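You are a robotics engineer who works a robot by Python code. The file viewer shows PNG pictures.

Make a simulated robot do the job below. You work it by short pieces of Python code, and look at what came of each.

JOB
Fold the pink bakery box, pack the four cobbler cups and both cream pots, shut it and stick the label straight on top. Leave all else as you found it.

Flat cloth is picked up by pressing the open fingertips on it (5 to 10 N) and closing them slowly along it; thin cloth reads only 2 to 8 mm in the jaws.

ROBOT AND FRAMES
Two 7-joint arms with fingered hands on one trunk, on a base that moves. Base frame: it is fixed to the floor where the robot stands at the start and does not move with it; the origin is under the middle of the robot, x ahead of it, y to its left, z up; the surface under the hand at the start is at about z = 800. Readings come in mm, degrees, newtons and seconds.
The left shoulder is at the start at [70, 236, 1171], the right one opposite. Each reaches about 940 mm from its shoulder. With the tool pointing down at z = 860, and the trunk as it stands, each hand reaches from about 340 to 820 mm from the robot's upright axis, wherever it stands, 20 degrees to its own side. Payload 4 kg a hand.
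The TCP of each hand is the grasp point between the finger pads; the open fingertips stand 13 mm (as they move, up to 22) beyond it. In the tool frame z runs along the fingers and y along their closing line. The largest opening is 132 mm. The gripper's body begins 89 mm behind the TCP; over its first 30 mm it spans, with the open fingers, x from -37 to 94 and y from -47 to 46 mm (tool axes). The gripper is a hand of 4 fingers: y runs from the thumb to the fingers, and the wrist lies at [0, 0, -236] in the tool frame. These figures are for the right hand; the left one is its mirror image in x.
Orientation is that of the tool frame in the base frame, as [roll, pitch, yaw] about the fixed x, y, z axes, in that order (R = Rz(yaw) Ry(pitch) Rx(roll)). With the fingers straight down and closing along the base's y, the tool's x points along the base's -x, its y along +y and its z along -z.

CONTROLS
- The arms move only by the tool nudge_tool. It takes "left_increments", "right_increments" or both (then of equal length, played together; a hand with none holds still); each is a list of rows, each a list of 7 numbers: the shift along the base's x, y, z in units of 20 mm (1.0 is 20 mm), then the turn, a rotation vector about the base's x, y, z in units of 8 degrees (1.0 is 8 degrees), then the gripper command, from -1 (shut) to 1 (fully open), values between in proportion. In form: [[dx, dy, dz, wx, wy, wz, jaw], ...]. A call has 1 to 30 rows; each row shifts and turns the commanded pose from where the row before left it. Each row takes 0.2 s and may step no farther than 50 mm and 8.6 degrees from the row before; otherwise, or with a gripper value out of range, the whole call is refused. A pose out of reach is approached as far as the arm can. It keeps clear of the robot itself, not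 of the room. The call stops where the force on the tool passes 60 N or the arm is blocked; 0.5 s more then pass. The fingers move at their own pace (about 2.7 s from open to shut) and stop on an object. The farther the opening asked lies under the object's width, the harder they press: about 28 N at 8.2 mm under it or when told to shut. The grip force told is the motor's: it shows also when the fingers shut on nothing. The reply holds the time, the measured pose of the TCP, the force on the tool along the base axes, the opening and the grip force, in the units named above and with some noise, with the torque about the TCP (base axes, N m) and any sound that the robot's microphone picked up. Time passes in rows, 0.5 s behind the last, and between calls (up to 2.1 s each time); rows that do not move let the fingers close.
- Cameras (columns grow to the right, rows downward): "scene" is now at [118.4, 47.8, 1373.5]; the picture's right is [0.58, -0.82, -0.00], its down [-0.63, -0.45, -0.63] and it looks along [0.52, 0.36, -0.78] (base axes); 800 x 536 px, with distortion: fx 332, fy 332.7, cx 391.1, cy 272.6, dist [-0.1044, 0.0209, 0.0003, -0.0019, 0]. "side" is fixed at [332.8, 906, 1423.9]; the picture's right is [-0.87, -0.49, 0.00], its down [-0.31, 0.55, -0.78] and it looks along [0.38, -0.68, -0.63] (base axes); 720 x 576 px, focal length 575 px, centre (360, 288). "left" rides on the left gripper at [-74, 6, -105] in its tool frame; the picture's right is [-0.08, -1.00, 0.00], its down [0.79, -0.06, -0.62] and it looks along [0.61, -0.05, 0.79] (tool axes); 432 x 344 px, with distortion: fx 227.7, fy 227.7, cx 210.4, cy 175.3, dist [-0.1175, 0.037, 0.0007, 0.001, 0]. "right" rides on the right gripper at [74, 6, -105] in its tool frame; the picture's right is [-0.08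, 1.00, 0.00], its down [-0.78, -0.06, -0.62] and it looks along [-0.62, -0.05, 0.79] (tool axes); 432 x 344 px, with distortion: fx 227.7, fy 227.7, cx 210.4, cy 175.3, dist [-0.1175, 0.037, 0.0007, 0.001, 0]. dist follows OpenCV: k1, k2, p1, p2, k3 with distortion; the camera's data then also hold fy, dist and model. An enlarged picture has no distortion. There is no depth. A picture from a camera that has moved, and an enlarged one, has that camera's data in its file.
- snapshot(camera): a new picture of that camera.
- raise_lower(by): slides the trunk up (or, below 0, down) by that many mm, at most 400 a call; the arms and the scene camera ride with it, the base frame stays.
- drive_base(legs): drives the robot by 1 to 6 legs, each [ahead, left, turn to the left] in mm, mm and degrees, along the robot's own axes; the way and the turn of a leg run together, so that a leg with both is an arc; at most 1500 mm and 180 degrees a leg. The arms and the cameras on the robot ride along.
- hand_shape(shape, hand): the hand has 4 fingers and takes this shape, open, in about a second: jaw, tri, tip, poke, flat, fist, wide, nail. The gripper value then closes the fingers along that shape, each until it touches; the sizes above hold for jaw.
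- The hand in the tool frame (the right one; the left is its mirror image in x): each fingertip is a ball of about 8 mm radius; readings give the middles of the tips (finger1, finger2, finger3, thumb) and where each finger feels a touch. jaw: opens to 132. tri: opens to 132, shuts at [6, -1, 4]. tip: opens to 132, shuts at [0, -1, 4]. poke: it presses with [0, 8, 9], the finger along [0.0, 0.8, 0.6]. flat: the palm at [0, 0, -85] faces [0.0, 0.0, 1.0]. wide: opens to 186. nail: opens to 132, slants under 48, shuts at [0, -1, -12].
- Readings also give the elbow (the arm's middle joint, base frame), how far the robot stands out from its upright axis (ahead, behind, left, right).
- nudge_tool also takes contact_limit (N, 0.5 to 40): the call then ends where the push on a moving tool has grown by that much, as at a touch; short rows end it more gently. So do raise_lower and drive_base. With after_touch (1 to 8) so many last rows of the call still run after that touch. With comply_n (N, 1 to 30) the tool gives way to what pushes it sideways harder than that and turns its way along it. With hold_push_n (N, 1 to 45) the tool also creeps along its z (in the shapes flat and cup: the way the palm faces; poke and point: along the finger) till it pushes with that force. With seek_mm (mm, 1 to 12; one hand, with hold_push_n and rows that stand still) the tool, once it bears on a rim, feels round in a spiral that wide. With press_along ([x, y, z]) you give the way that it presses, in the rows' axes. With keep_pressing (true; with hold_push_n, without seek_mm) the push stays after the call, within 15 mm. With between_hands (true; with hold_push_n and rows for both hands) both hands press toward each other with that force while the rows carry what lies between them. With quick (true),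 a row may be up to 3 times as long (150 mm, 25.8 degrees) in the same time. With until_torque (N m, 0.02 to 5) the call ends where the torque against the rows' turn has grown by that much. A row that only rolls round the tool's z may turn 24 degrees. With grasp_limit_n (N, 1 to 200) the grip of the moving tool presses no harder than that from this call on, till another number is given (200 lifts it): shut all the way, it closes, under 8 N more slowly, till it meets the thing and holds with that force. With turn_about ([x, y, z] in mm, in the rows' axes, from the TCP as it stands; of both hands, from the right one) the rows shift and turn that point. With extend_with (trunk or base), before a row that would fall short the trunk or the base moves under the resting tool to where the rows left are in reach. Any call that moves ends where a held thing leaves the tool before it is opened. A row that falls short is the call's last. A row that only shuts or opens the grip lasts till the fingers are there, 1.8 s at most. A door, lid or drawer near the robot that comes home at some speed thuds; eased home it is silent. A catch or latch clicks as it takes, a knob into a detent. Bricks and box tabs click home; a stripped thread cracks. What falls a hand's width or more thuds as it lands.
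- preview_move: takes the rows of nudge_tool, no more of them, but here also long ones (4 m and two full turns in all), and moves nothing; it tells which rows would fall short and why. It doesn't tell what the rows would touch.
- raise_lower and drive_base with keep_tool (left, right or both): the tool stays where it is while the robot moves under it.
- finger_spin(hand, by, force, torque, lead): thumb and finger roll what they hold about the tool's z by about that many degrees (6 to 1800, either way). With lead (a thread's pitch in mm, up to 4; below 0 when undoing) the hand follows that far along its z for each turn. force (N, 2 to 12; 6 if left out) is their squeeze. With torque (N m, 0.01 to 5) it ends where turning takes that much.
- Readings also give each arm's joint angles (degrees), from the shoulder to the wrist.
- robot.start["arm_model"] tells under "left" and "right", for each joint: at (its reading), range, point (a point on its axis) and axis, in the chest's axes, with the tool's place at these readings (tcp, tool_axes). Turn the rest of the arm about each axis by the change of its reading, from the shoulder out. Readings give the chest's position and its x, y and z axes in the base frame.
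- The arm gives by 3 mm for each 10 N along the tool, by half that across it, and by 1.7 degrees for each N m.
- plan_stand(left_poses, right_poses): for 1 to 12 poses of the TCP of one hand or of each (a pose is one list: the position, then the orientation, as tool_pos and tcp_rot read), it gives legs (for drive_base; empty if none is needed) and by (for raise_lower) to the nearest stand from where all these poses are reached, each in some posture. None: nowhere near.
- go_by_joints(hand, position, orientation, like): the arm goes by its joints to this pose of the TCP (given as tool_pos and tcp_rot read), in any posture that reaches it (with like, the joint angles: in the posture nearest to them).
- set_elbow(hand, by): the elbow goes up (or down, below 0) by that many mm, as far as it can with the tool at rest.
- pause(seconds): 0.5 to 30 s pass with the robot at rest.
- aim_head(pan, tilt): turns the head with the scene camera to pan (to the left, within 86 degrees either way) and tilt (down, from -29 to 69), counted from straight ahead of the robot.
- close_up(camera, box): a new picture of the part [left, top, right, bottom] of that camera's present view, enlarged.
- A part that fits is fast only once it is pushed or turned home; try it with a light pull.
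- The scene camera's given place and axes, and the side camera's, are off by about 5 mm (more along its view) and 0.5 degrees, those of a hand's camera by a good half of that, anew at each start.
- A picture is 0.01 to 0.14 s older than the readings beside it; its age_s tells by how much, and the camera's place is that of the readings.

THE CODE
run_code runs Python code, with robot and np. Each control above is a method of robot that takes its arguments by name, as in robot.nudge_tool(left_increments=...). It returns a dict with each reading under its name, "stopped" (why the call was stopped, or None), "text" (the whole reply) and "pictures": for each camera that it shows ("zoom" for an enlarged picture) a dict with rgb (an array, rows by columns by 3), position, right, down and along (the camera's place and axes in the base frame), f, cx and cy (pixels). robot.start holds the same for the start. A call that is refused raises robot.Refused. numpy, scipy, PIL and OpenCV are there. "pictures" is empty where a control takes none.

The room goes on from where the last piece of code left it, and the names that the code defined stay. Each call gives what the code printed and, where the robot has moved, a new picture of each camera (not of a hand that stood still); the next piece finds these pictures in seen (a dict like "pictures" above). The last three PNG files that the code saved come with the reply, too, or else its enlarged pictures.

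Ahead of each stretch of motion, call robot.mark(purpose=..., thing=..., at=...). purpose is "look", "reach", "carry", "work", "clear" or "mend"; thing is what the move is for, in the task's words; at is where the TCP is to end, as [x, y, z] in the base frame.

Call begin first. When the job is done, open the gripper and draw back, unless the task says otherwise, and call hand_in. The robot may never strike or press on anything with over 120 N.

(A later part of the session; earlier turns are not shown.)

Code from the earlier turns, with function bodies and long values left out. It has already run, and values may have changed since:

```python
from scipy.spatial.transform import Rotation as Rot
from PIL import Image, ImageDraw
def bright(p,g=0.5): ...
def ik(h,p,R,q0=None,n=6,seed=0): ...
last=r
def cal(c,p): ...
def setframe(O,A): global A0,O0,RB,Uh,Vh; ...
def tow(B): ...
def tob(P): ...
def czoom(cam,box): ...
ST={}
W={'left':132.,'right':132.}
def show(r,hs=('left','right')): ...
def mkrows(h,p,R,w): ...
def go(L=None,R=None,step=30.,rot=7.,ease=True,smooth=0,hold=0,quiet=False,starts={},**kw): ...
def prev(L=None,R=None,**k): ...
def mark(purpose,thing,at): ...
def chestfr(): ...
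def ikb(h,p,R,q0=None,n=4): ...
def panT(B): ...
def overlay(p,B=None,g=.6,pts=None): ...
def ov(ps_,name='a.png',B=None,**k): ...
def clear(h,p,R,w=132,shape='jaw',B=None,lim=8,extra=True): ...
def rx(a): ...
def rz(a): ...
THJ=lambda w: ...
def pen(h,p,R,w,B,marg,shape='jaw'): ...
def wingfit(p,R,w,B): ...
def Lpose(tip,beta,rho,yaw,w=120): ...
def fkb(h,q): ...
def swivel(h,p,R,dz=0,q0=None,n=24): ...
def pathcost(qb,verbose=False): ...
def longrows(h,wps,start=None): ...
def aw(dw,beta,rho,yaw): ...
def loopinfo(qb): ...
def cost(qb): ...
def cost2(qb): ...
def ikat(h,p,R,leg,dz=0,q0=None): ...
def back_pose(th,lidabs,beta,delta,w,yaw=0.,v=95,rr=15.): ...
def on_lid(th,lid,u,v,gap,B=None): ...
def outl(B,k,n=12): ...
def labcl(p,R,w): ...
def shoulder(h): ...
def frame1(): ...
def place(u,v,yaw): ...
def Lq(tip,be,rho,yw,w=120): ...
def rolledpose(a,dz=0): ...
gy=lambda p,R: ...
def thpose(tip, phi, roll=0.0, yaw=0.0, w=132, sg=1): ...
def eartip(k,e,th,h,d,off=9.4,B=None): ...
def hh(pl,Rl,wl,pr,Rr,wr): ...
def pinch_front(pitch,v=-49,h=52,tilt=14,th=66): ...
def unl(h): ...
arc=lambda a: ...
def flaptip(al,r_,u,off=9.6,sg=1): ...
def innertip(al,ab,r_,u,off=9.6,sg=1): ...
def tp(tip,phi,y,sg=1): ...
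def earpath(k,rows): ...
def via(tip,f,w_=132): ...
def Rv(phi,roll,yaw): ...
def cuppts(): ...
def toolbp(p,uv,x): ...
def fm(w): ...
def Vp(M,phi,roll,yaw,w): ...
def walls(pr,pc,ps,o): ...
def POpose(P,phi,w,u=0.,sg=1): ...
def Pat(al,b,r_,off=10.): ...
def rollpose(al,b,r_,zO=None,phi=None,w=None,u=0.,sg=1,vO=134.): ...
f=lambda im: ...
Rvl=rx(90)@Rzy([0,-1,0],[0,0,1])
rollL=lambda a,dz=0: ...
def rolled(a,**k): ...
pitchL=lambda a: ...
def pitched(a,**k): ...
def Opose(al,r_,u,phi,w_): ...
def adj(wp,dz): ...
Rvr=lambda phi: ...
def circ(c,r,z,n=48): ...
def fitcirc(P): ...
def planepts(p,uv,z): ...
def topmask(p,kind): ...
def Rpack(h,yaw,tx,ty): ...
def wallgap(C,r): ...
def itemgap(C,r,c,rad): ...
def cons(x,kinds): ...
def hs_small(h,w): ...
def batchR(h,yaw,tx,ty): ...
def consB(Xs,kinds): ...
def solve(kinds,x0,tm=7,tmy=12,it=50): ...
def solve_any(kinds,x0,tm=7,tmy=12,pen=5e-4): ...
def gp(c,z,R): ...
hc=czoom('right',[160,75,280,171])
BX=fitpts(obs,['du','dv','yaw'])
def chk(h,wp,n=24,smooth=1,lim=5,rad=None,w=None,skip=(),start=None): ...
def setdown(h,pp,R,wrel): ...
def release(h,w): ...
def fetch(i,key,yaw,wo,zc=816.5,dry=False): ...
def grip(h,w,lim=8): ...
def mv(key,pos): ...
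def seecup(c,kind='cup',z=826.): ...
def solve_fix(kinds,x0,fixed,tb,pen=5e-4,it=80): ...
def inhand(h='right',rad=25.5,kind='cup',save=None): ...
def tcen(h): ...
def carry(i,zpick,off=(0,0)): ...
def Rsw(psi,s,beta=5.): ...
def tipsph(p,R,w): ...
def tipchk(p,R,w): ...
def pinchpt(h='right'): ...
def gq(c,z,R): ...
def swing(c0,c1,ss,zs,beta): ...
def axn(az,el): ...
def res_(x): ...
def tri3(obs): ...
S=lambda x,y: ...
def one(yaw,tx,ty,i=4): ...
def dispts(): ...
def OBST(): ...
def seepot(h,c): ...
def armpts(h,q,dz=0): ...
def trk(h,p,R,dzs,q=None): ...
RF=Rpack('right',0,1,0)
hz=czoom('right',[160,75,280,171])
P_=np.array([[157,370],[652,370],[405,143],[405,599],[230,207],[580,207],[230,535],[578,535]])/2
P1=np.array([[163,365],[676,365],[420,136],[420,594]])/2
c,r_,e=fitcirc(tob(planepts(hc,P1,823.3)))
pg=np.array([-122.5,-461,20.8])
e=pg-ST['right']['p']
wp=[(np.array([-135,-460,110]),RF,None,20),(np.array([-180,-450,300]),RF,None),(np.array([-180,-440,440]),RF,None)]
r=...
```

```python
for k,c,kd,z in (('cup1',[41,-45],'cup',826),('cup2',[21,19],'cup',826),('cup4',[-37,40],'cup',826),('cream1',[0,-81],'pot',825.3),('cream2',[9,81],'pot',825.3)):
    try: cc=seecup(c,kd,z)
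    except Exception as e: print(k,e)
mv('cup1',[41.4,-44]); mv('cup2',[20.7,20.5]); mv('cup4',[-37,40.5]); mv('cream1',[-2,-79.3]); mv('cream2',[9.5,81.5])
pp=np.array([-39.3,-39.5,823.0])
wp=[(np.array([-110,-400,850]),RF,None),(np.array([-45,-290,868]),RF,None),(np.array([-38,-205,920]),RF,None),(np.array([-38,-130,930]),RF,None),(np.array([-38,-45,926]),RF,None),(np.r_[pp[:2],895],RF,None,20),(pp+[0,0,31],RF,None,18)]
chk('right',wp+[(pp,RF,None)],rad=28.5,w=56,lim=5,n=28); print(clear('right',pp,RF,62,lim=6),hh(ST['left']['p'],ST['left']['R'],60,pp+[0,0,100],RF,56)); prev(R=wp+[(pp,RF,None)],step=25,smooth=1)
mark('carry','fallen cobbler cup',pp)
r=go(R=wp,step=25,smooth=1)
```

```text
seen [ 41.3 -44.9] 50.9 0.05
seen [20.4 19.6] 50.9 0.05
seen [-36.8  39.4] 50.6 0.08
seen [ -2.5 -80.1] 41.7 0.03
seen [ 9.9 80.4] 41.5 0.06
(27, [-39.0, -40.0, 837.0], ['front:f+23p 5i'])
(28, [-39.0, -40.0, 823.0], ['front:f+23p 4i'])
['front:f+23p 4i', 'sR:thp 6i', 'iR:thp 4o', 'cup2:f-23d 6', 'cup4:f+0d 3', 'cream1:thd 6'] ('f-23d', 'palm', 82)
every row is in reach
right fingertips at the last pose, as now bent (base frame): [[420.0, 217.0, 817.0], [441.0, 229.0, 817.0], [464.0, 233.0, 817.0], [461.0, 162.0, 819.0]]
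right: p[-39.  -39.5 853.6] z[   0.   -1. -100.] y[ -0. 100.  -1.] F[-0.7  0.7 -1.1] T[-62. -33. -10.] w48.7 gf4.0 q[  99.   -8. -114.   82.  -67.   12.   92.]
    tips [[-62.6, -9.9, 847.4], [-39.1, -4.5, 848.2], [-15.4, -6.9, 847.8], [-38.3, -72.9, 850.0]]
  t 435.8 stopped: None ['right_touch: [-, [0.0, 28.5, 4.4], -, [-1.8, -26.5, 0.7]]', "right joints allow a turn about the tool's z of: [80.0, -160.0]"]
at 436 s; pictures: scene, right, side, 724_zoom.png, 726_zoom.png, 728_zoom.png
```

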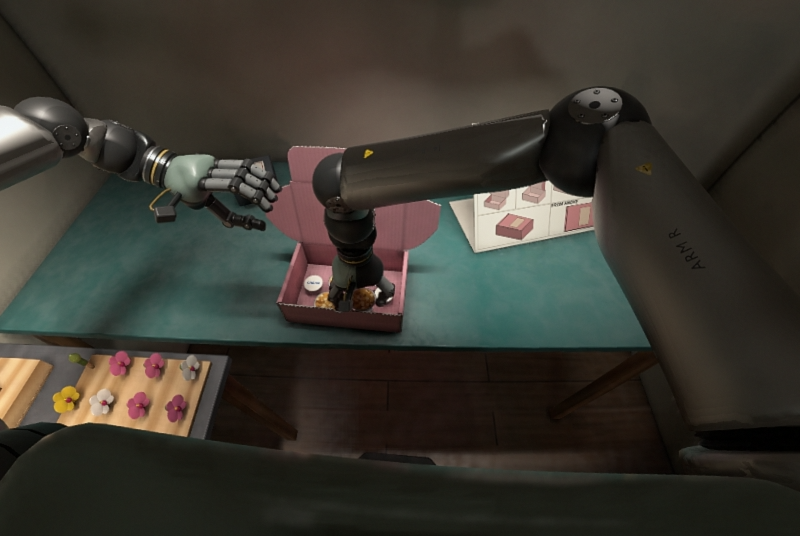

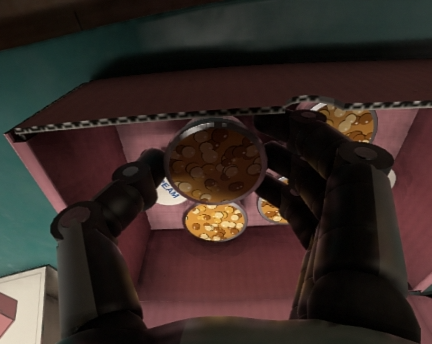

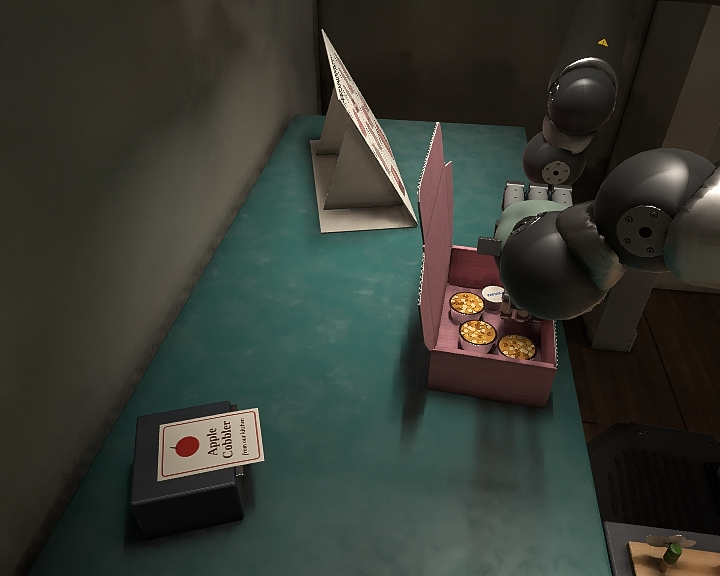

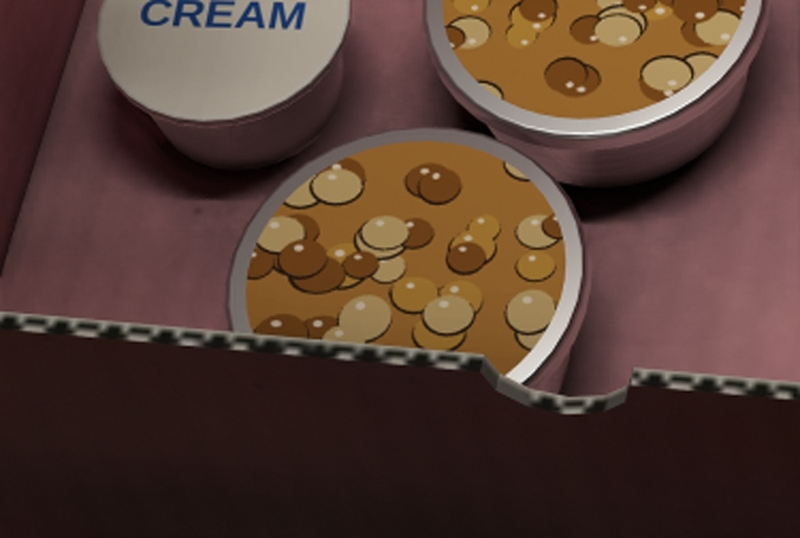

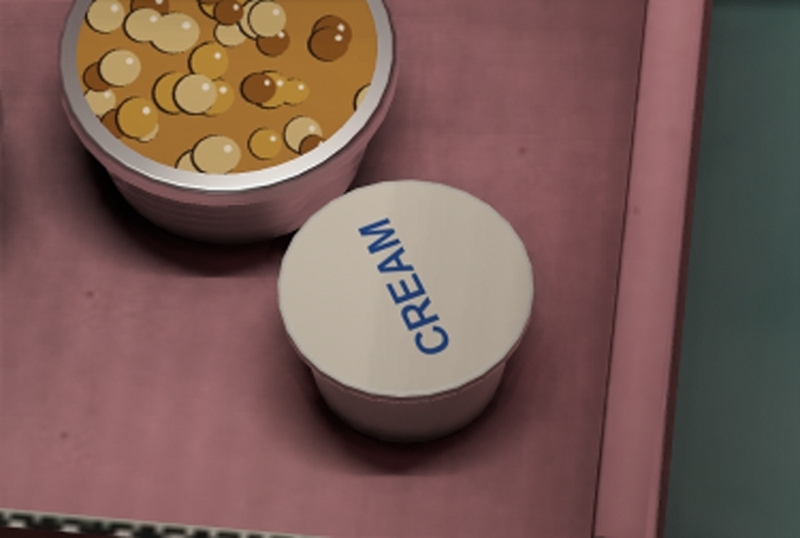

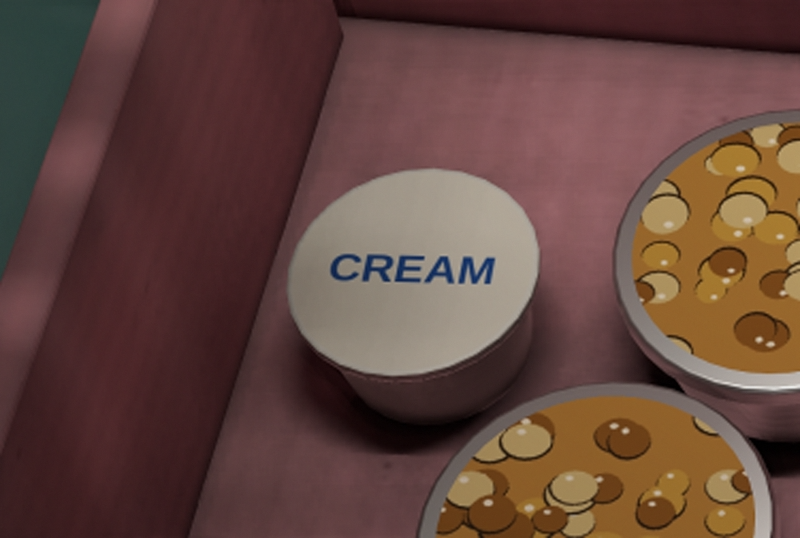

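```python
r=setdown('right',np.array([-39.5,-40,822.2]),RF,61)
mark('clear','fallen cobbler cup',[-39,-40,920])
r=release('right',61); show(r,['right']); mv('cup3',ST['right']['p']+[0,.8,0])
sb=czoom('scene',[240,130,460,345]); sd_=czoom('side',[380,110,580,410]); ov([sb,sd_],'a.png')
```

```text
down [-38.9 -39.4 822.1] [-0.5 -0.8  0.5] None []
right: p[-39.  -39.3 821.8] z[  -0.   -2. -100.] y[ -0. 100.  -2.] F[ 0.8  0.4 -0.2] T[-50. -27.  10.] w60.8 gf0.0 q[  95.  -10. -116.   80.  -66.   10.   91.]
    tips [[-62.4, -0.7, 815.7], [-39.5, 0.3, 816.3], [-15.8, -1.8, 815.1], [-39.0, -79.6, 819.0]]
  t 438.5 stopped: None ['left_mean force: [0.04, -0.01, 0.17]', 'right_mean force: [0.32, -0.3, 0.27]', "right joints allow a turn about the tool's z of: [90.0, -140.0]"]
at 439 s; pictures: scene, right, side, a.png
```

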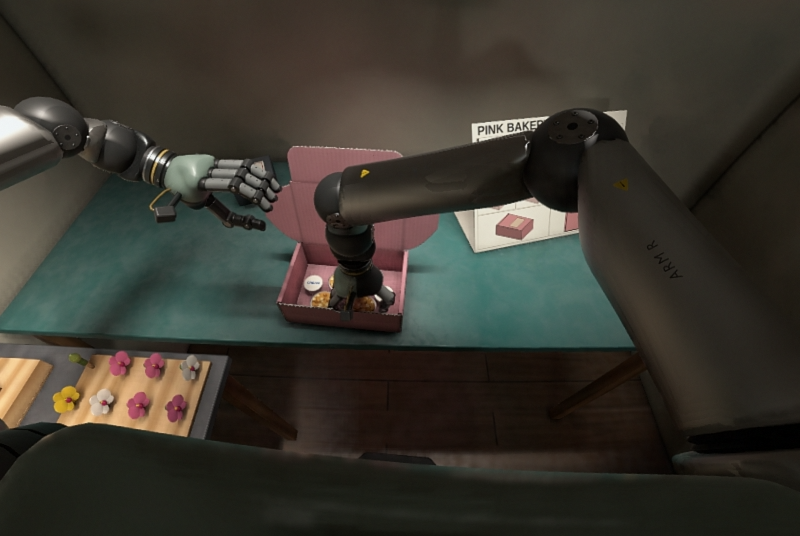

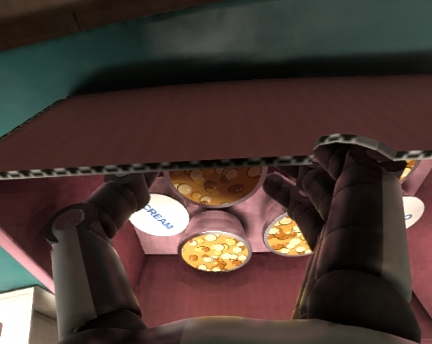

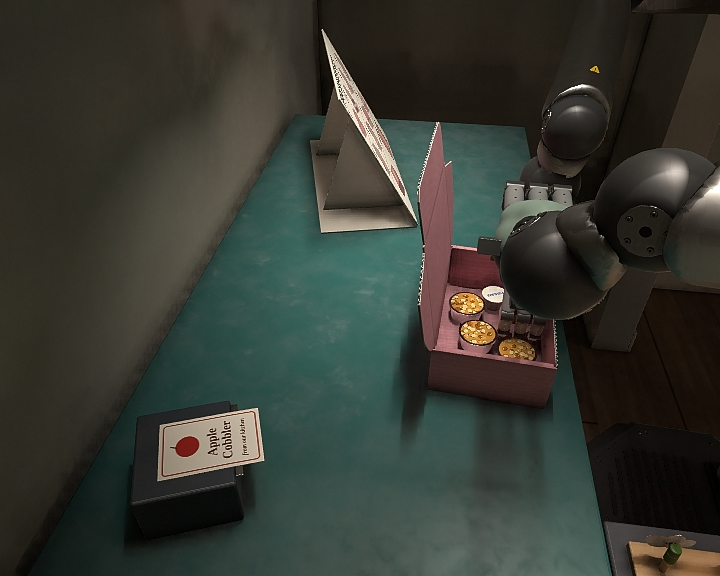

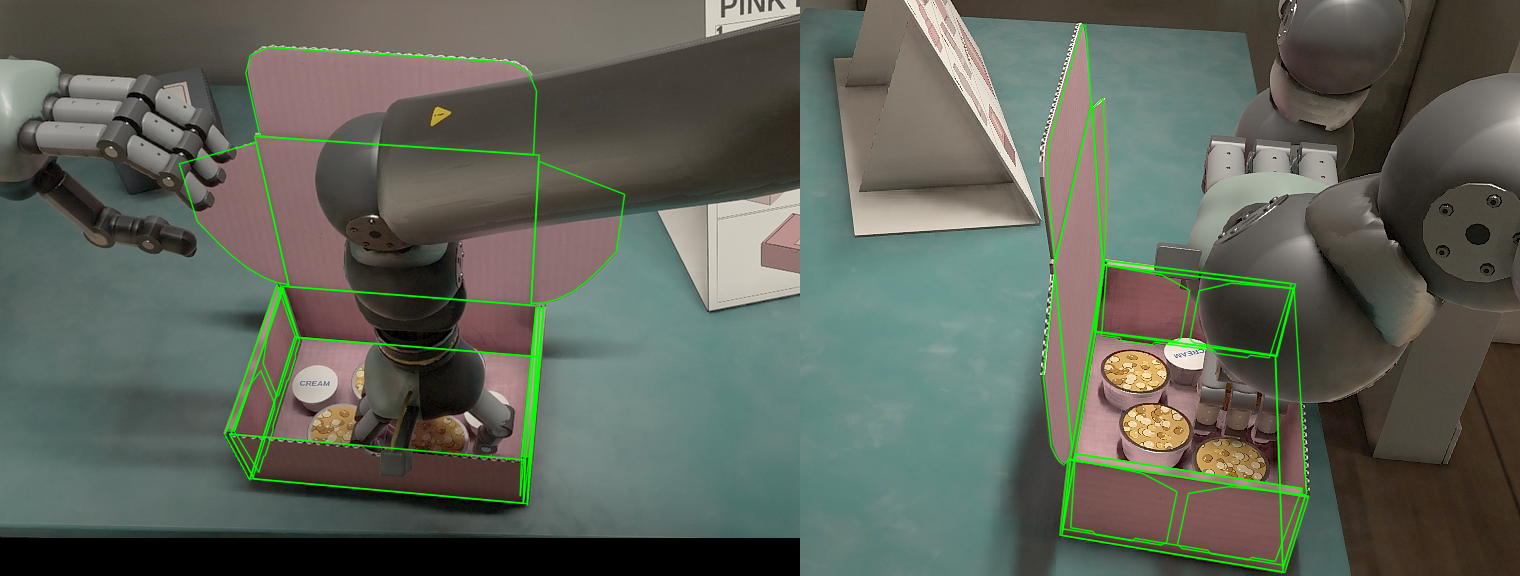

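```python
def wingpose(h,lid,w,s0=103.,d0=39.,gam=15.,rho=0.,back=0.,B=None,dz=0.):
    sg=1 if h=='left' else -1; k='wL' if sg>0 else 'wR'; Bm=dict(B or BX,lid=lid,wL=w,wR=w); Rw,t=panT(Bm)[k]
    g=np.radians(gam); z=-np.array([np.cos(g),sg*np.sin(g),0]); y=np.array([0,0,1.]); R=Rw@np.c_[np.cross(y,z),y,z]@rx(rho)
    P=Rw@np.array([157+s0,sg*(111.6+d0),0])+t
    return P-R@np.array([0,0,4.5+back])+[0,0,dz],R,Bm
L0=BX['lid']
seq=[(L0,0,12,55),(L0,0,12,0),(-6,30,10,0),(-3,60,5,0),(0,93,0,0),(15,92,0,0),(35,91,0,0),(52,90,0,0),(50,90,0,50)]
for h,q in (('left',np.array([121,40,-122,90,-69,10,-10.])),('right',np.array([115,20,-118,85,-65,10,20.]))):
    for lid,w,rho,back in seq:
        p,R,Bm=wingpose(h,lid,w,rho=rho,back=back); e,q=ikb(h,p,R,q,1)
        print(h,lid,w,p.round(0),(R[:,2]*100).round(0),round(e,1),q.round(0).astype(int).tolist(),[c for c in clear(h,p,R,3 if back==0 else 40,B=Bm,lim=9) if not c.startswith('w')])
print(hh(*wingpose('left',52,90)[:2],40,*wingpose('right',52,90)[:2],40))
```

```text
left -8.7356510558519 0 [  91.  166. 1038.] [  6. -25. -97.] 0.0 [122, 45, -125, 83, -69, 33, -49] []
left -8.7356510558519 0 [ 94. 152. 985.] [  6. -25. -97.] 0.0 [113, 45, -120, 84, -67, 27, -47] []
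left -6 30 [ 70. 146. 987.] [ 18. -13. -98.] 0.0 [116, 50, -117, 99, -68, 13, -10] []
left -3 60 [ 50. 131. 988.] [ 22.  -5. -97.] 0.0 [118, 49, -119, 107, -68, 7, 27] []
left 0 93 [ 39. 109. 986.] [ 26.   1. -97.] 0.0 [120, 45, -120, 113, -68, 2, 67] ['lid:f+23d 7i']
left 15 92 [ 12. 110. 972.] [ 50.   1. -87.] 0.0 [113, 56, -114, 130, -69, -22, 72] ['lid:f+23d 7i']
left 35 91 [-15. 111. 943.] [ 77.   0. -64.] 0.0 [73, 70, -90, 142, -54, -61, 51] ['lid:f+23d 7i']
left 52 90 [-30. 112. 913.] [ 92.  -0. -39.] 0.0 [99, 35, -147, 138, -72, -98, 116] ['lid:f+23d 7i', 'sL:f-23d 9o', 'iL:f-23d 9o']
left 50 90 [-74. 112. 938.] [ 91.  -0. -42.] 18.4 [84, 51, -128, 144, -84, -105, 107] []
right -8.7356510558519 0 [  91. -166. 1038.] [  6.  25. -97.] 0.0 [117, 19, -114, 86, -60, 28, -14] []
right -8.7356510558519 0 [  94. -152.  985.] [  6.  25. -97.] 0.0 [110, 17, -112, 84, -59, 22, -15] []
right -6 30 [  70. -146.  987.] [ 18.  13. -98.] 0.0 [114, 14, -114, 94, -61, 13, 24] []
right -3 60 [  50. -131.  988.] [ 22.   5. -97.] 0.0 [117, 9, -116, 96, -62, 12, 59] []
right 0 93 [  39. -109.  986.] [ 26.  -1. -97.] 0.0 [119, 2, -117, 96, -64, 11, 97] ['lid:f-23d 7i']
right 15 92 [  12. -110.  972.] [ 50.  -1. -87.] 0.0 [119, 0, -117, 111, -66, -10, 112] ['lid:f-23d 7i']
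right 35 91 [ -15. -111.  943.] [ 77.  -0. -64.] 0.0 [118, -18, -125, 120, -77, -31, 143] ['lid:f-23d 7i']
right 52 90 [ -30. -112.  913.] [ 92.   0. -39.] 41.7 [110, -23, -133, 120, -84, -45, 153] ['lid:f-23d 7i', 'sR:f+23d 9o', 'iR:f+23d 9o']
right 50 90 [ -74. -112.  938.] [ 91.   0. -42.] 50.3 [118, -23, -125, 129, -84, -36, 156] []
('f+23p', 'f-23p', 96)
at 439 s; pictures: none, as the robot has not moved
```

```python
RNG=np.array(robot.start['arm_model']['right']['range']); RNGL=np.array(robot.start['arm_model']['left']['range'])
def margin(h,q): r_=RNG if h=='right' else RNGL; m=np.minimum(q-r_[:,0],r_[:,1]-q); m[2]+=15; return m.min()
def runseq(h,poses,leg,dz,q):
    c,A=chestfr(); x,y,hd=last['robot x, y, heading']; a_=np.radians(hd); d=np.array([[np.cos(a_),-np.sin(a_)],[np.sin(a_),np.cos(a_)]])@leg[:2]; c=c+np.r_[d,dz]; A=rz(leg[2])@A; o=[]
    for p,R in poses:
        e,q=ik(h,A.T@(tow(p)-c),A.T@RB@R,q,1); o.append((e,q.copy()))
    return o
Q0={'left':np.array([121,40,-122,90,-69,10,-10.]),'right':np.array([115,20,-118,85,-65,10,20.])}
for rho_e in (0,-15):
  seq=[(L0,0,12,55),(L0,0,12,0),(-6,30,10,0),(-3,60,5,0),(0,93,0,0),(15,92,rho_e/2,0),(28,91,rho_e,0),(40,91,rho_e,0),(52,90,rho_e,0),(50,90,rho_e,50)]
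  for leg,dz in (([-50,0,0],0),([-90,0,0],0),([-90,50,0],0),([-90,0,0],60),([-120,50,0],0)):
    s_=''
    for h in ('left','right'):
        o=runseq(h,[wingpose(h,l,w,rho=r_,back=b_,gam=12)[:2] for l,w,r_,b_ in seq],leg,dz,Q0[h]); s_+=f" {h} err {max(e for e,q in o):.0f} q0 {o[0][1].round(0).astype(int).tolist()} end {o[-2][1].round(0).astype(int).tolist()} m {min(margin(h,q) for e,q in o):.0f}"
    print(rho_e,leg,dz,s_)
```

```text
0 [-50, 0, 0] 0  left err 0 q0 [119, 34, -129, 68, -68, 38, -54] end [23, 66, -71, 133, 43, -54, -46] m 1 right err 22 q0 [116, 9, -119, 68, -62, 35, -22] end [107, -23, -135, 112, -84, -46, 149] m 0
0 [-90, 0, 0] 0  left err 0 q0 [115, 24, -134, 52, -67, 47, -59] end [25, 64, -65, 128, 28, -55, -35] m 6 right err 6 q0 [113, 2, -125, 52, -62, 43, -29] end [104, -20, -135, 104, -84, -49, 142] m 0
0 [-90, 50, 0] 0  left err 0 q0 [115, 22, -131, 56, -67, 44, -52] end [46, 57, -92, 127, 46, -62, -42] m 7 right err 1 q0 [114, 8, -124, 57, -63, 41, -32] end [105, -16, -139, 111, -84, -53, 146] m 0
0 [-90, 0, 0] 60  left err 0 q0 [108, 27, -128, 52, -66, 39, -59] end [16, 57, -62, 120, 34, -47, -43] m 14 right err 10 q0 [106, 3, -121, 53, -62, 35, -30] end [92, -19, -137, 96, -84, -57, 138] m 0
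0 [-120, 50, 0] 0  left err 0 q0 [112, 14, -140, 42, -63, 56, -54] end [40, 55, -79, 123, 31, -61, -35] m 11 right err 0 q0 [112, 1, -133, 43, -60, 51, -35] end [99, -5, -131, 107, -81, -60, 128] m 2
-15 [-50, 0, 0] 0  left err 0 q0 [119, 34, -129, 68, -68, 38, -54] end [13, 77, -54, 131, 16, -32, -21] m 5 right err 0 q0 [116, 9, -119, 68, -62, 35, -22] end [87, 16, -119, 121, -43, -82, 73] m 13
-15 [-90, 0, 0] 0  left err 0 q0 [115, 24, -134, 52, -67, 47, -59] end [18, 72, -53, 125, 7, -32, -17] m 10 right err 0 q0 [113, 2, -125, 52, -62, 43, -29] end [90, 20, -126, 117, -7, -75, 43] m 18
-15 [-90, 50, 0] 0  left err 0 q0 [115, 22, -131, 56, -67, 44, -52] end [18, 64, -52, 126, 7, -39, -23] m 9 right err 0 q0 [114, 8, -124, 57, -63, 41, -32] end [78, 33, -125, 121, 38, -69, -9] m 15
-15 [-90, 0, 0] 60  left err 0 q0 [108, 27, -128, 52, -66, 39, -59] end [12, 66, -53, 117, 13, -27, -25] m 18 right err 0 q0 [106, 3, -121, 53, -62, 35, -30] end [67, 22, -123, 108, 47, -68, -17] m 16
-15 [-120, 50, 0] 0  left err 0 q0 [112, 14, -140, 42, -63, 56, -54] end [25, 62, -55, 122, 3, -38, -20] m 13 right err 0 q0 [112, 1, -133, 43, -60, 51, -35] end [39, 35, -78, 116, 31, -59, -41] m 18
at 439 s; pictures: none, as the robot has not moved
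```

```python
def pvw(L=None,R=None,shift=(0,0,0)):
    out={}
    for h,wp in (('left',L),('right',R)):
        if wp is None: continue
        P=[ST[h]['p']]+[np.array(w[0])+shift for w in wp]; Rs=Rot.from_matrix(np.array([ST[h]['R']]+[w[1] for w in wp])); out[h+'_increments']=mkrows(h,np.array(P),Rs,np.full(len(P),40.))
    r=robot.preview_move(**out); print('\n'.join(l for l in r['text'].split('\n') if 'fingertips' not in l)); return r
for sh,the,rho_e in ((0,45,-18),(70,45,-15),(70,50,-18)):
    seq=[(L0,0,12,55),(L0,0,12,0),(-6,30,10,0),(-3,60,5,0),(0,93,0,0),(12,92,rho_e/2,0),(24,91,rho_e,0),(35,91,rho_e,0),(the,90,rho_e,0),(the,90,rho_e,50)]
    Lw=[(ST['left']['p']-[sh,0,0],ST['left']['R']),(np.array([20,170,1075]),rx(-30)@rz(-45)@Rvl)]+[wingpose('left',l,w,rho=r_,back=b_,gam=12)[:2] for l,w,r_,b_ in seq]
    Rw=[(np.array([-39-sh,-39,935]),RF),(np.array([0,-140,1040]),Rpack('right',50,0,0))]+[wingpose('right',l,w,rho=r_,back=b_,gam=12)[:2] for l,w,r_,b_ in seq]
    print(sh,the,rho_e,(Rw[-2][1][:,2]*100).round(0)); r_=pvw(Lw,Rw,(sh,0,0))
print(r_.keys())
```

```text
0 45 -18 [ 80.  31. -52.]
left hand would fall short: row 12 (row 12: joint 4 at its end (1 is at the shoulder); short by 12.0 mm and 0.0 degrees; the last pose is in reach with the trunk moved by 50.0 mm; with extend_with the robot looks for a place from which the rows are in reach)
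right hand would fall short: row 12 (row 12: the arm would meet the robot's body; short by 24.0 mm and 0.0 degrees; another posture of the arm reaches the last pose; with extend_with the robot looks for a place from which the rows are in reach)
70 45 -15 [ 81.  26. -53.]
every row is in reach
70 50 -18 [ 84.  31. -45.]
every row is in reach
dict_keys(['stopped', 'text', 'every row is in reach', 'left fingertips at the last pose, as now bent (base frame)', 'right fingertips at the last pose, as now bent (base frame)', 'pictures'])
at 439 s; pictures: scene, side
```

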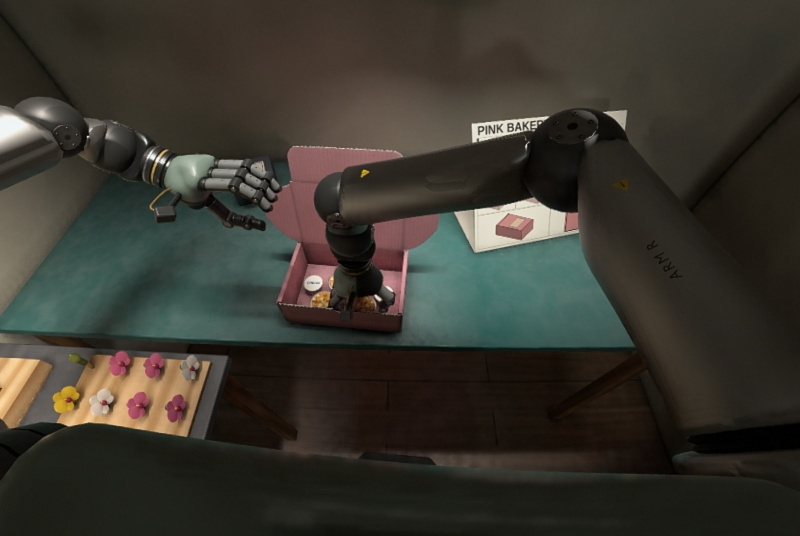

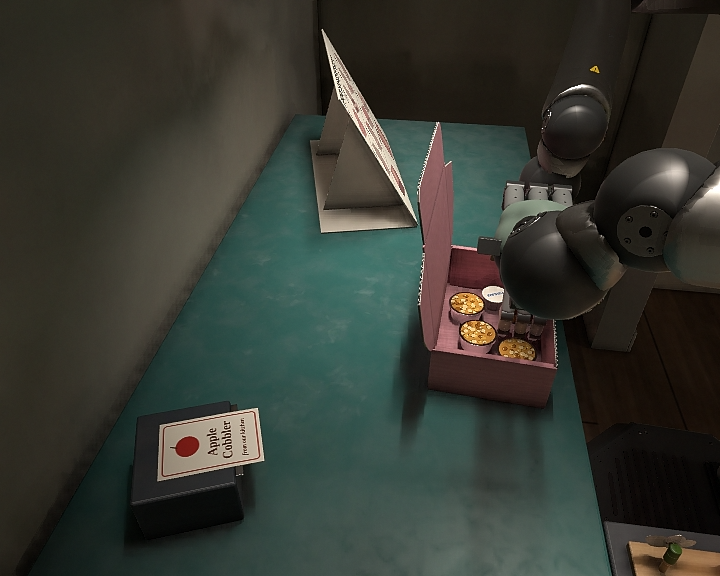

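```python
p0=ST['right']['p']
Rw=[(p0+[0,0,30],None,61,20),(np.array([-39,-40,912]),None,61),(np.array([-10,-85,975]),Rpack('right',20,0,0),56)]
chk('right',Rw,lim=2,n=12,skip=('cup',))
r=go(R=Rw,step=34,smooth=1,quiet=True)
mark('reach','both wings of the lid',wingpose('right',L0,0,rho=12,gam=12)[0])
r=robot.drive_base(legs=[[-70,0,0]]); show(r); print(tob(r['chest position']))
pl,Rl,_=wingpose('left',L0,0,rho=12,back=62,gam=12); pr,Rr,_=wingpose('right',L0,0,rho=12,back=62,gam=12)
Lw=[(np.array([10,170,1085]),rx(-32)@rz(-45)@Rvl,52),(pl+[-8,4,22],Rl,50),(pl,Rl,50)]
Rw=[(np.array([5,-150,1070]),Rpack('right',65,0,0),52),(pr+[-8,-4,22],Rr,50),(pr,Rr,50)]
chk('left',Lw,lim=14,n=18); chk('right',Rw,lim=14,n=18); prev(L=Lw,R=Rw,smooth=1)
```

```text
left: p[ -77.6  116.9 1061.8] z[ -0. -87. -50.] y[  0. -50.  87.] F[ 0.2  0.4 -0.1] T[-29.   9.  10.] w58.3 gf0.0 q[ 114.   73. -119.   99.  -43.   57.   48.]
    tips [[-101.2, 94.3, 1091.6], [-77.5, 93.6, 1091.1], [-54.4, 93.0, 1090.4], [-77.3, 133.1, 1025.4]]
right: p[-82.4 -86.6 974.3] z[   0.    0. -100.] y[-34.  94.   0.] F[-0.2 -0.7 -0.8] T[-13.  25. -20.] w56.1 gf0.0 q[ 112.    1. -109.   90.  -71.   22.   69.]
    tips [[-117.1, -59.8, 969.1], [-94.6, -51.6, 969.3], [-73.3, -45.2, 969.4], [-69.6, -123.0, 969.9]]
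  t 442.2 stopped: None []
[-578.8 -144.3 1233.1]
every row is in reach
left fingertips at the last pose, as now bent (base frame): [[474.0, 436.0, 1034.0], [482.0, 415.0, 1038.0], [489.0, 393.0, 1042.0], [553.0, 440.0, 1044.0]]
right fingertips at the last pose, as now bent (base frame): [[582.0, 85.0, 1035.0], [576.0, 107.0, 1039.0], [571.0, 129.0, 1044.0], [648.0, 125.0, 1044.0]]
at 442 s; pictures: scene, right, left, side
```

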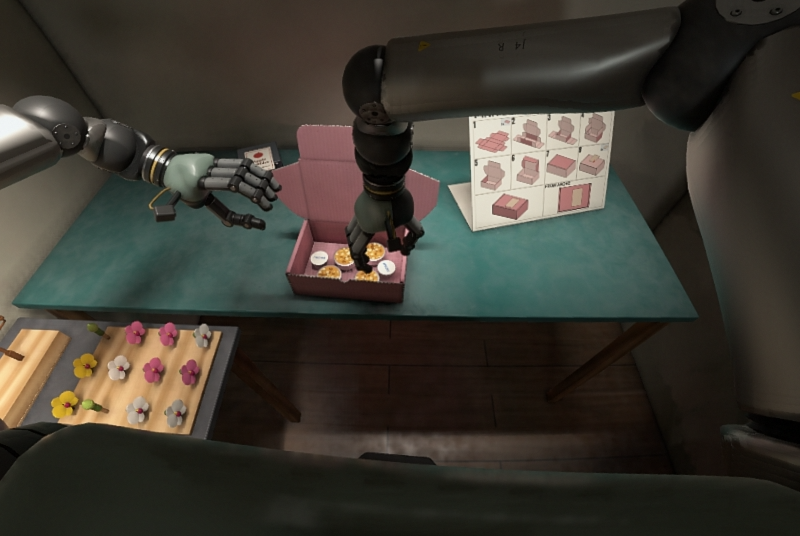

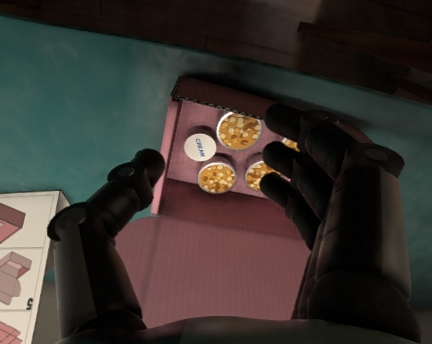

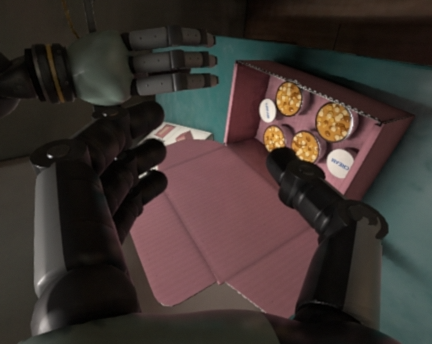

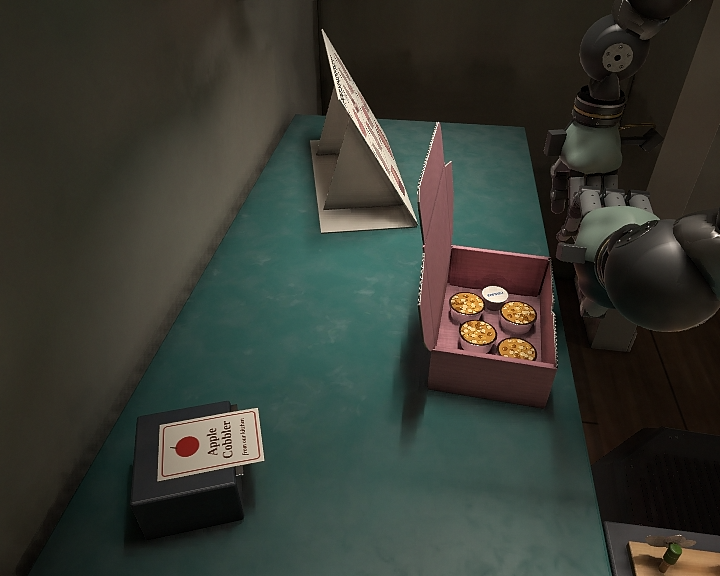

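```python
packed_side=czoom('side',[400,230,580,410]); Image.fromarray(bright(packed_side,.7)).save('b.png')
sd_=czoom('side',[380,110,500,370]); sb=czoom('scene',[255,110,455,305]); ov([sd_,sb],'a.png')
r=go(L=Lw,R=Rw,step=34,smooth=1,hold=1)
lp=cal('left',robot.snapshot(camera='left')['pictures']['left']); rp=cal('right',robot.snapshot(camera='right')['pictures']['right'])
Image.fromarray(np.hstack([f(overlay(lp)),f(overlay(rp))])).save('c.png')
```

```text
left: p[  91.   163.4 1047.3] z[  6. -21. -98.] y[-100.   -4.   -5.] F[0.1 0.1 0.4] T[-30.  40.  10.] w50.8 gf0.0 q[ 119.   30. -131.   62.  -68.   42.  -56.]
    tips [[57.0, 183.7, 1036.5], [57.4, 161.5, 1039.4], [58.9, 137.9, 1043.9], [126.3, 163.5, 1046.5]]
right: p[  92.5 -163.9 1048.4] z[  6.  20. -98.] y[-100.    4.   -5.] F[-0.  -0.1 -0.3] T[ 42. -34.   0.] w50.5 gf0.1 q[ 120.    5. -129.   65.  -53.   44.  -18.]
    tips [[59.4, -184.4, 1038.0], [60.2, -160.8, 1040.8], [59.3, -138.5, 1045.7], [127.3, -164.4, 1046.9]]
  t 447.0 stopped: None ["left joints allow a turn about the tool's z of: [120.0, -240.0]", "right joints allow a turn about the tool's z of: [210.0, -170.0]"]
at 447 s; pictures: scene, right, left, side, b.png, a.png, c.png
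```

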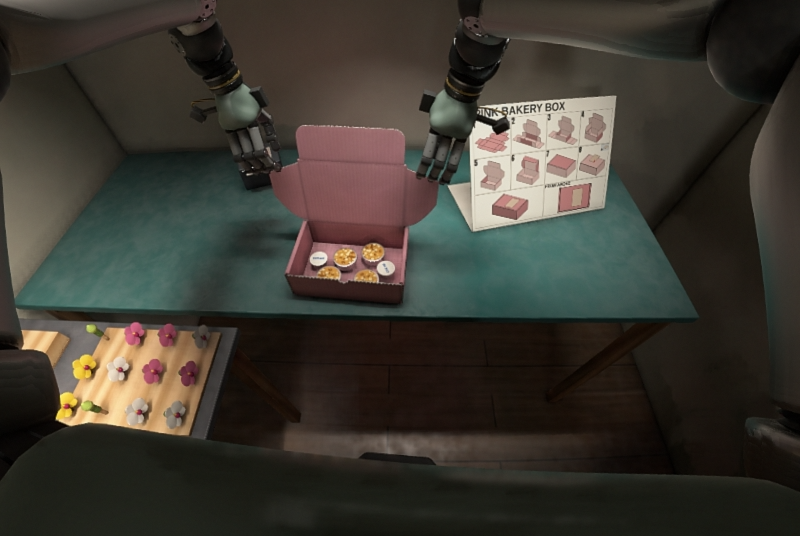

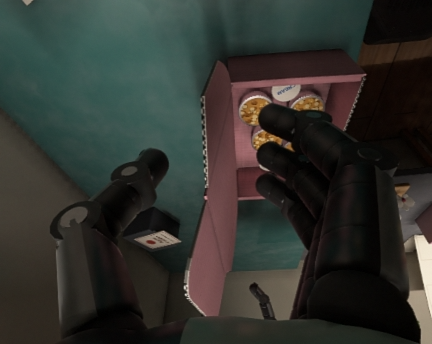

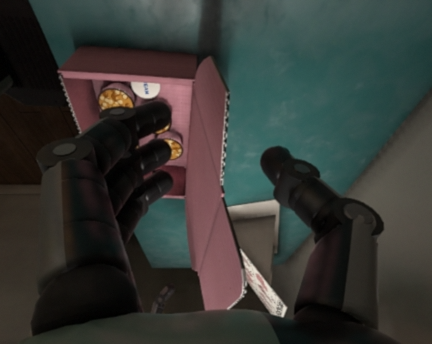

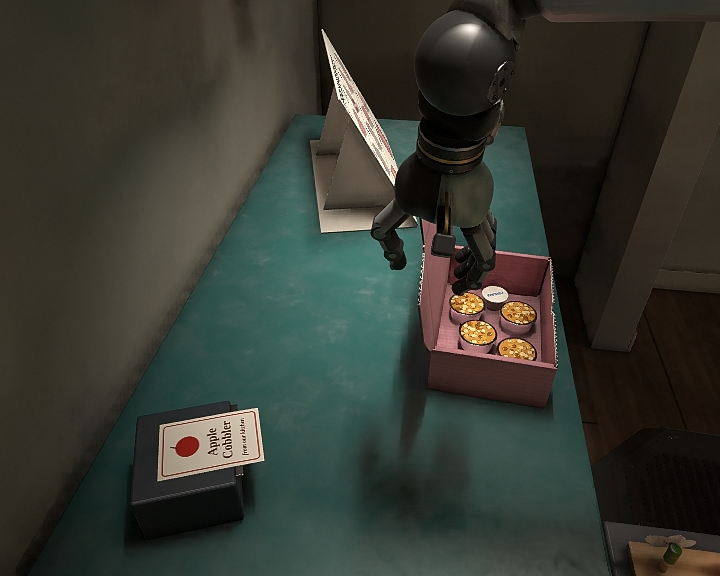

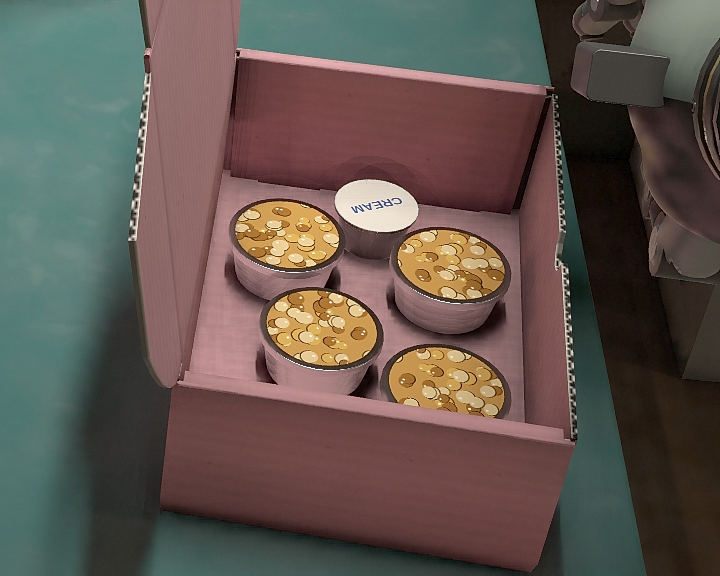

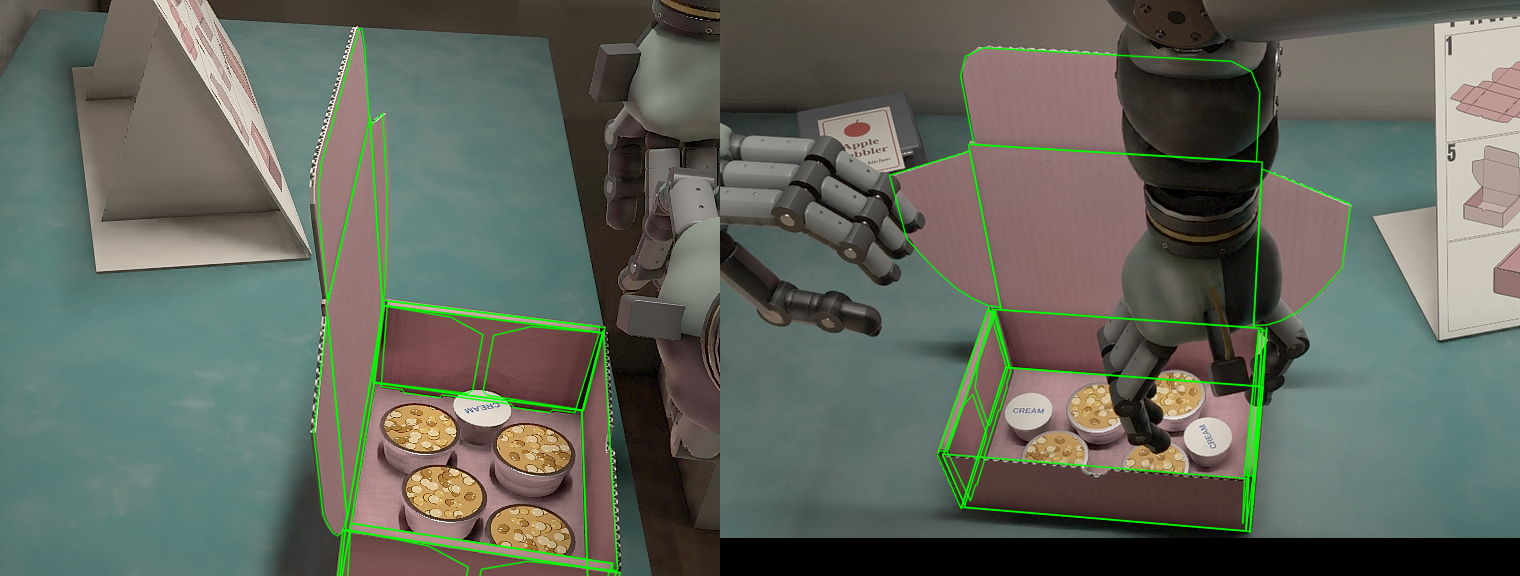

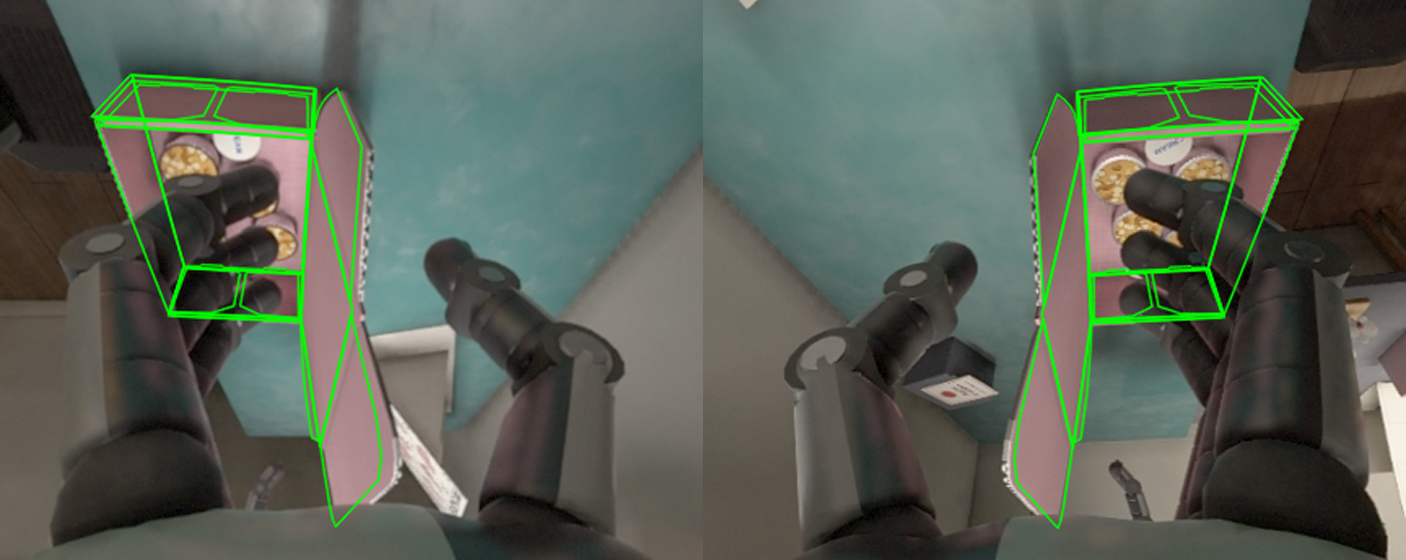

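```python
L0=-9.6; BX['lid']=L0
pl,Rl,_=wingpose('left',L0,0,rho=12,gam=12); pr,Rr,_=wingpose('right',L0,0,rho=12,gam=12); print(pl,pr)
r=go(L=[(pl+[-2,5,24],Rl,42),(pl,Rl,26,12)],R=[(pr+[-2,-5,24],Rr,42),(pr,Rr,26,12)],step=20,hold=1)
print(pl-ST['left']['p'],pr-ST['right']['p'])
```

```text
[ 96.  151.5 984.6] [  96.  -151.5  984.6]
left: p[ 95.1 152.3 983.4] z[  4. -20. -98.] y[-100.   -4.   -4.] F[ 0.1 -0.6 -0.2] T[ 41.  -2. -10.] w26.6 gf0.0 q[ 112.   30. -130.   62.  -64.   38.  -53.]
    tips [[74.5, 172.8, 972.9], [73.3, 150.2, 977.8], [76.6, 128.3, 982.8], [117.4, 152.8, 981.2]]
right: p[  94.9 -151.   982.2] z[  5.  20. -98.] y[-100.    4.   -4.] F[-0.2 -0.4  0.9] T[ 48. -15. -30.] w26.7 gf0.1 q[ 113.    4. -129.   64.  -51.   39.  -18.]
    tips [[73.0, -171.2, 972.3], [73.8, -148.7, 976.7], [74.3, -126.8, 980.9], [116.3, -151.0, 979.7]]
  t 448.9 stopped: None ["left joints allow a turn about the tool's z of: [130.0, -240.0]", "right joints allow a turn about the tool's z of: [210.0, -170.0]"]
[ 0.9 -0.8  1.2] [ 1.1 -0.5  2.4]
at 449 s; pictures: scene, right, left, side
```

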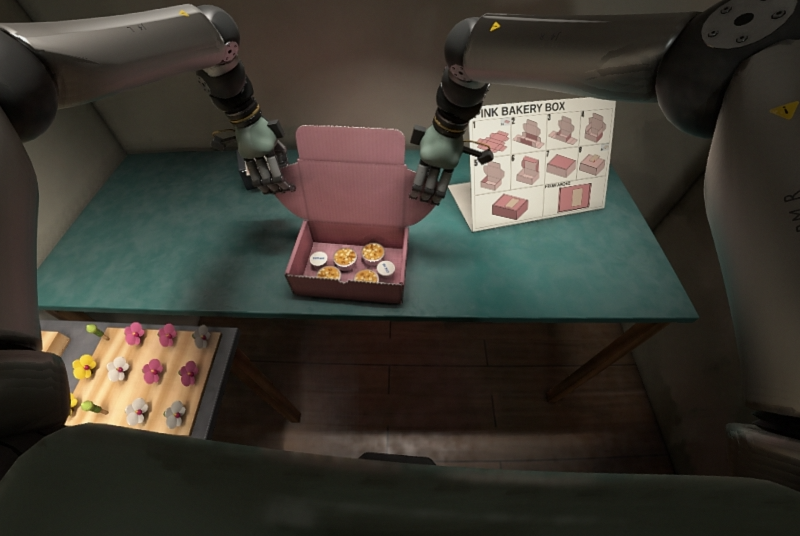

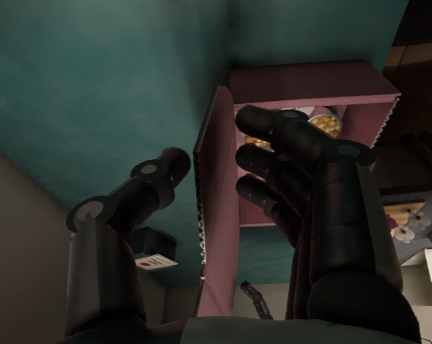

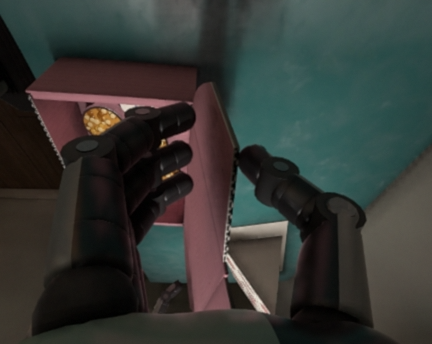

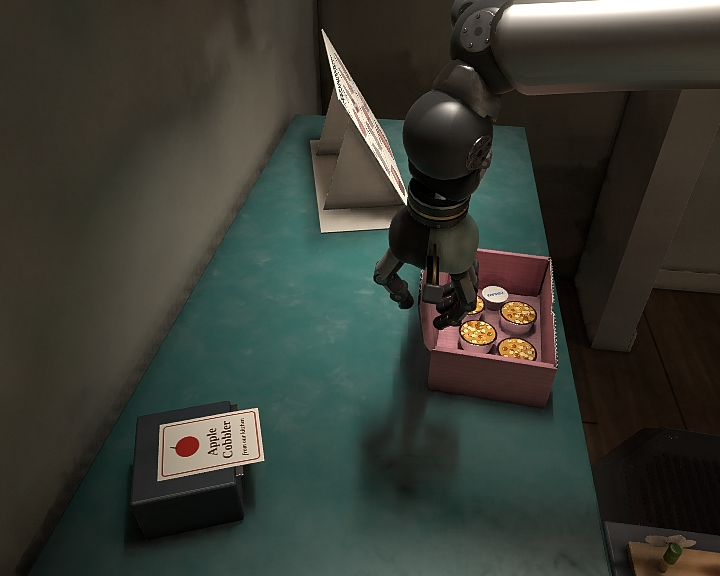

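```python
W['left']=W['right']=0.
r=robot.nudge_tool(left_increments=[[0,0,0,0,0,0,-1]],right_increments=[[0,0,0,0,0,0,-1]],grasp_limit_n=28); show(r)
print(ST['left']['tips'],ST['right']['tips'])
```

```text
left: p[ 94.7 152.1 983.1] z[  4. -20. -98.] y[-100.   -4.   -3.] F[ 0.3 -0.5  0.2] T[-77.  55.   0.] w1.3 gf28.5 q[ 112.   30. -130.   62.  -64.   39.  -54.]
    tips [[89.6, 172.7, 973.2], [89.0, 150.6, 979.3], [89.9, 128.8, 982.7], [103.2, 151.7, 980.8]]
right: p[  94.4 -150.9  982.1] z[  5.  20. -98.] y[-100.    4.   -4.] F[0.2 0.3 0.2] T[20. 67. 10.] w1.6 gf27.9 q[ 113.    3. -129.   63.  -51.   39.  -18.]
    tips [[87.6, -171.9, 971.7], [88.5, -149.9, 976.9], [89.2, -127.8, 981.3], [103.8, -151.3, 980.1]]
  t 451.0 stopped: None ['left_mean force: [-0.34, -0.11, -0.09]', 'left_touch: [[-22.3, -0.3, 5.9], [0.0, -0.2, 5.4], [23.4, 0.7, 5.8], [0.6, -3.6, 2.0]]', 'right_mean force: [-0.12, 0.1, 0.07]', 'right_touch: [[22.8, -0.1, 5.8], [-0.7, -0.2, 5.1], [-22.0, 0.8, 5.3], [0.3, -3.1, 0.8]]', "left joints allow a turn about the tool's z of: [130.0, -240.0]", "right joints allow a turn about the tool's z of: [210.0, -170.0]"]
[[-22.3   4.6   5.3]
 [  0.5   5.9   3.8]
 [ 22.6   5.7   4.9]
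 [  0.2  -8.4   2.7]] [[ 22.9   6.3   5.7]
 [  0.3   6.1   5. ]
 [-22.2   6.2   5.1]
 [  0.5  -9.3   2.3]]
at 451 s; pictures: scene, right, left, side
```

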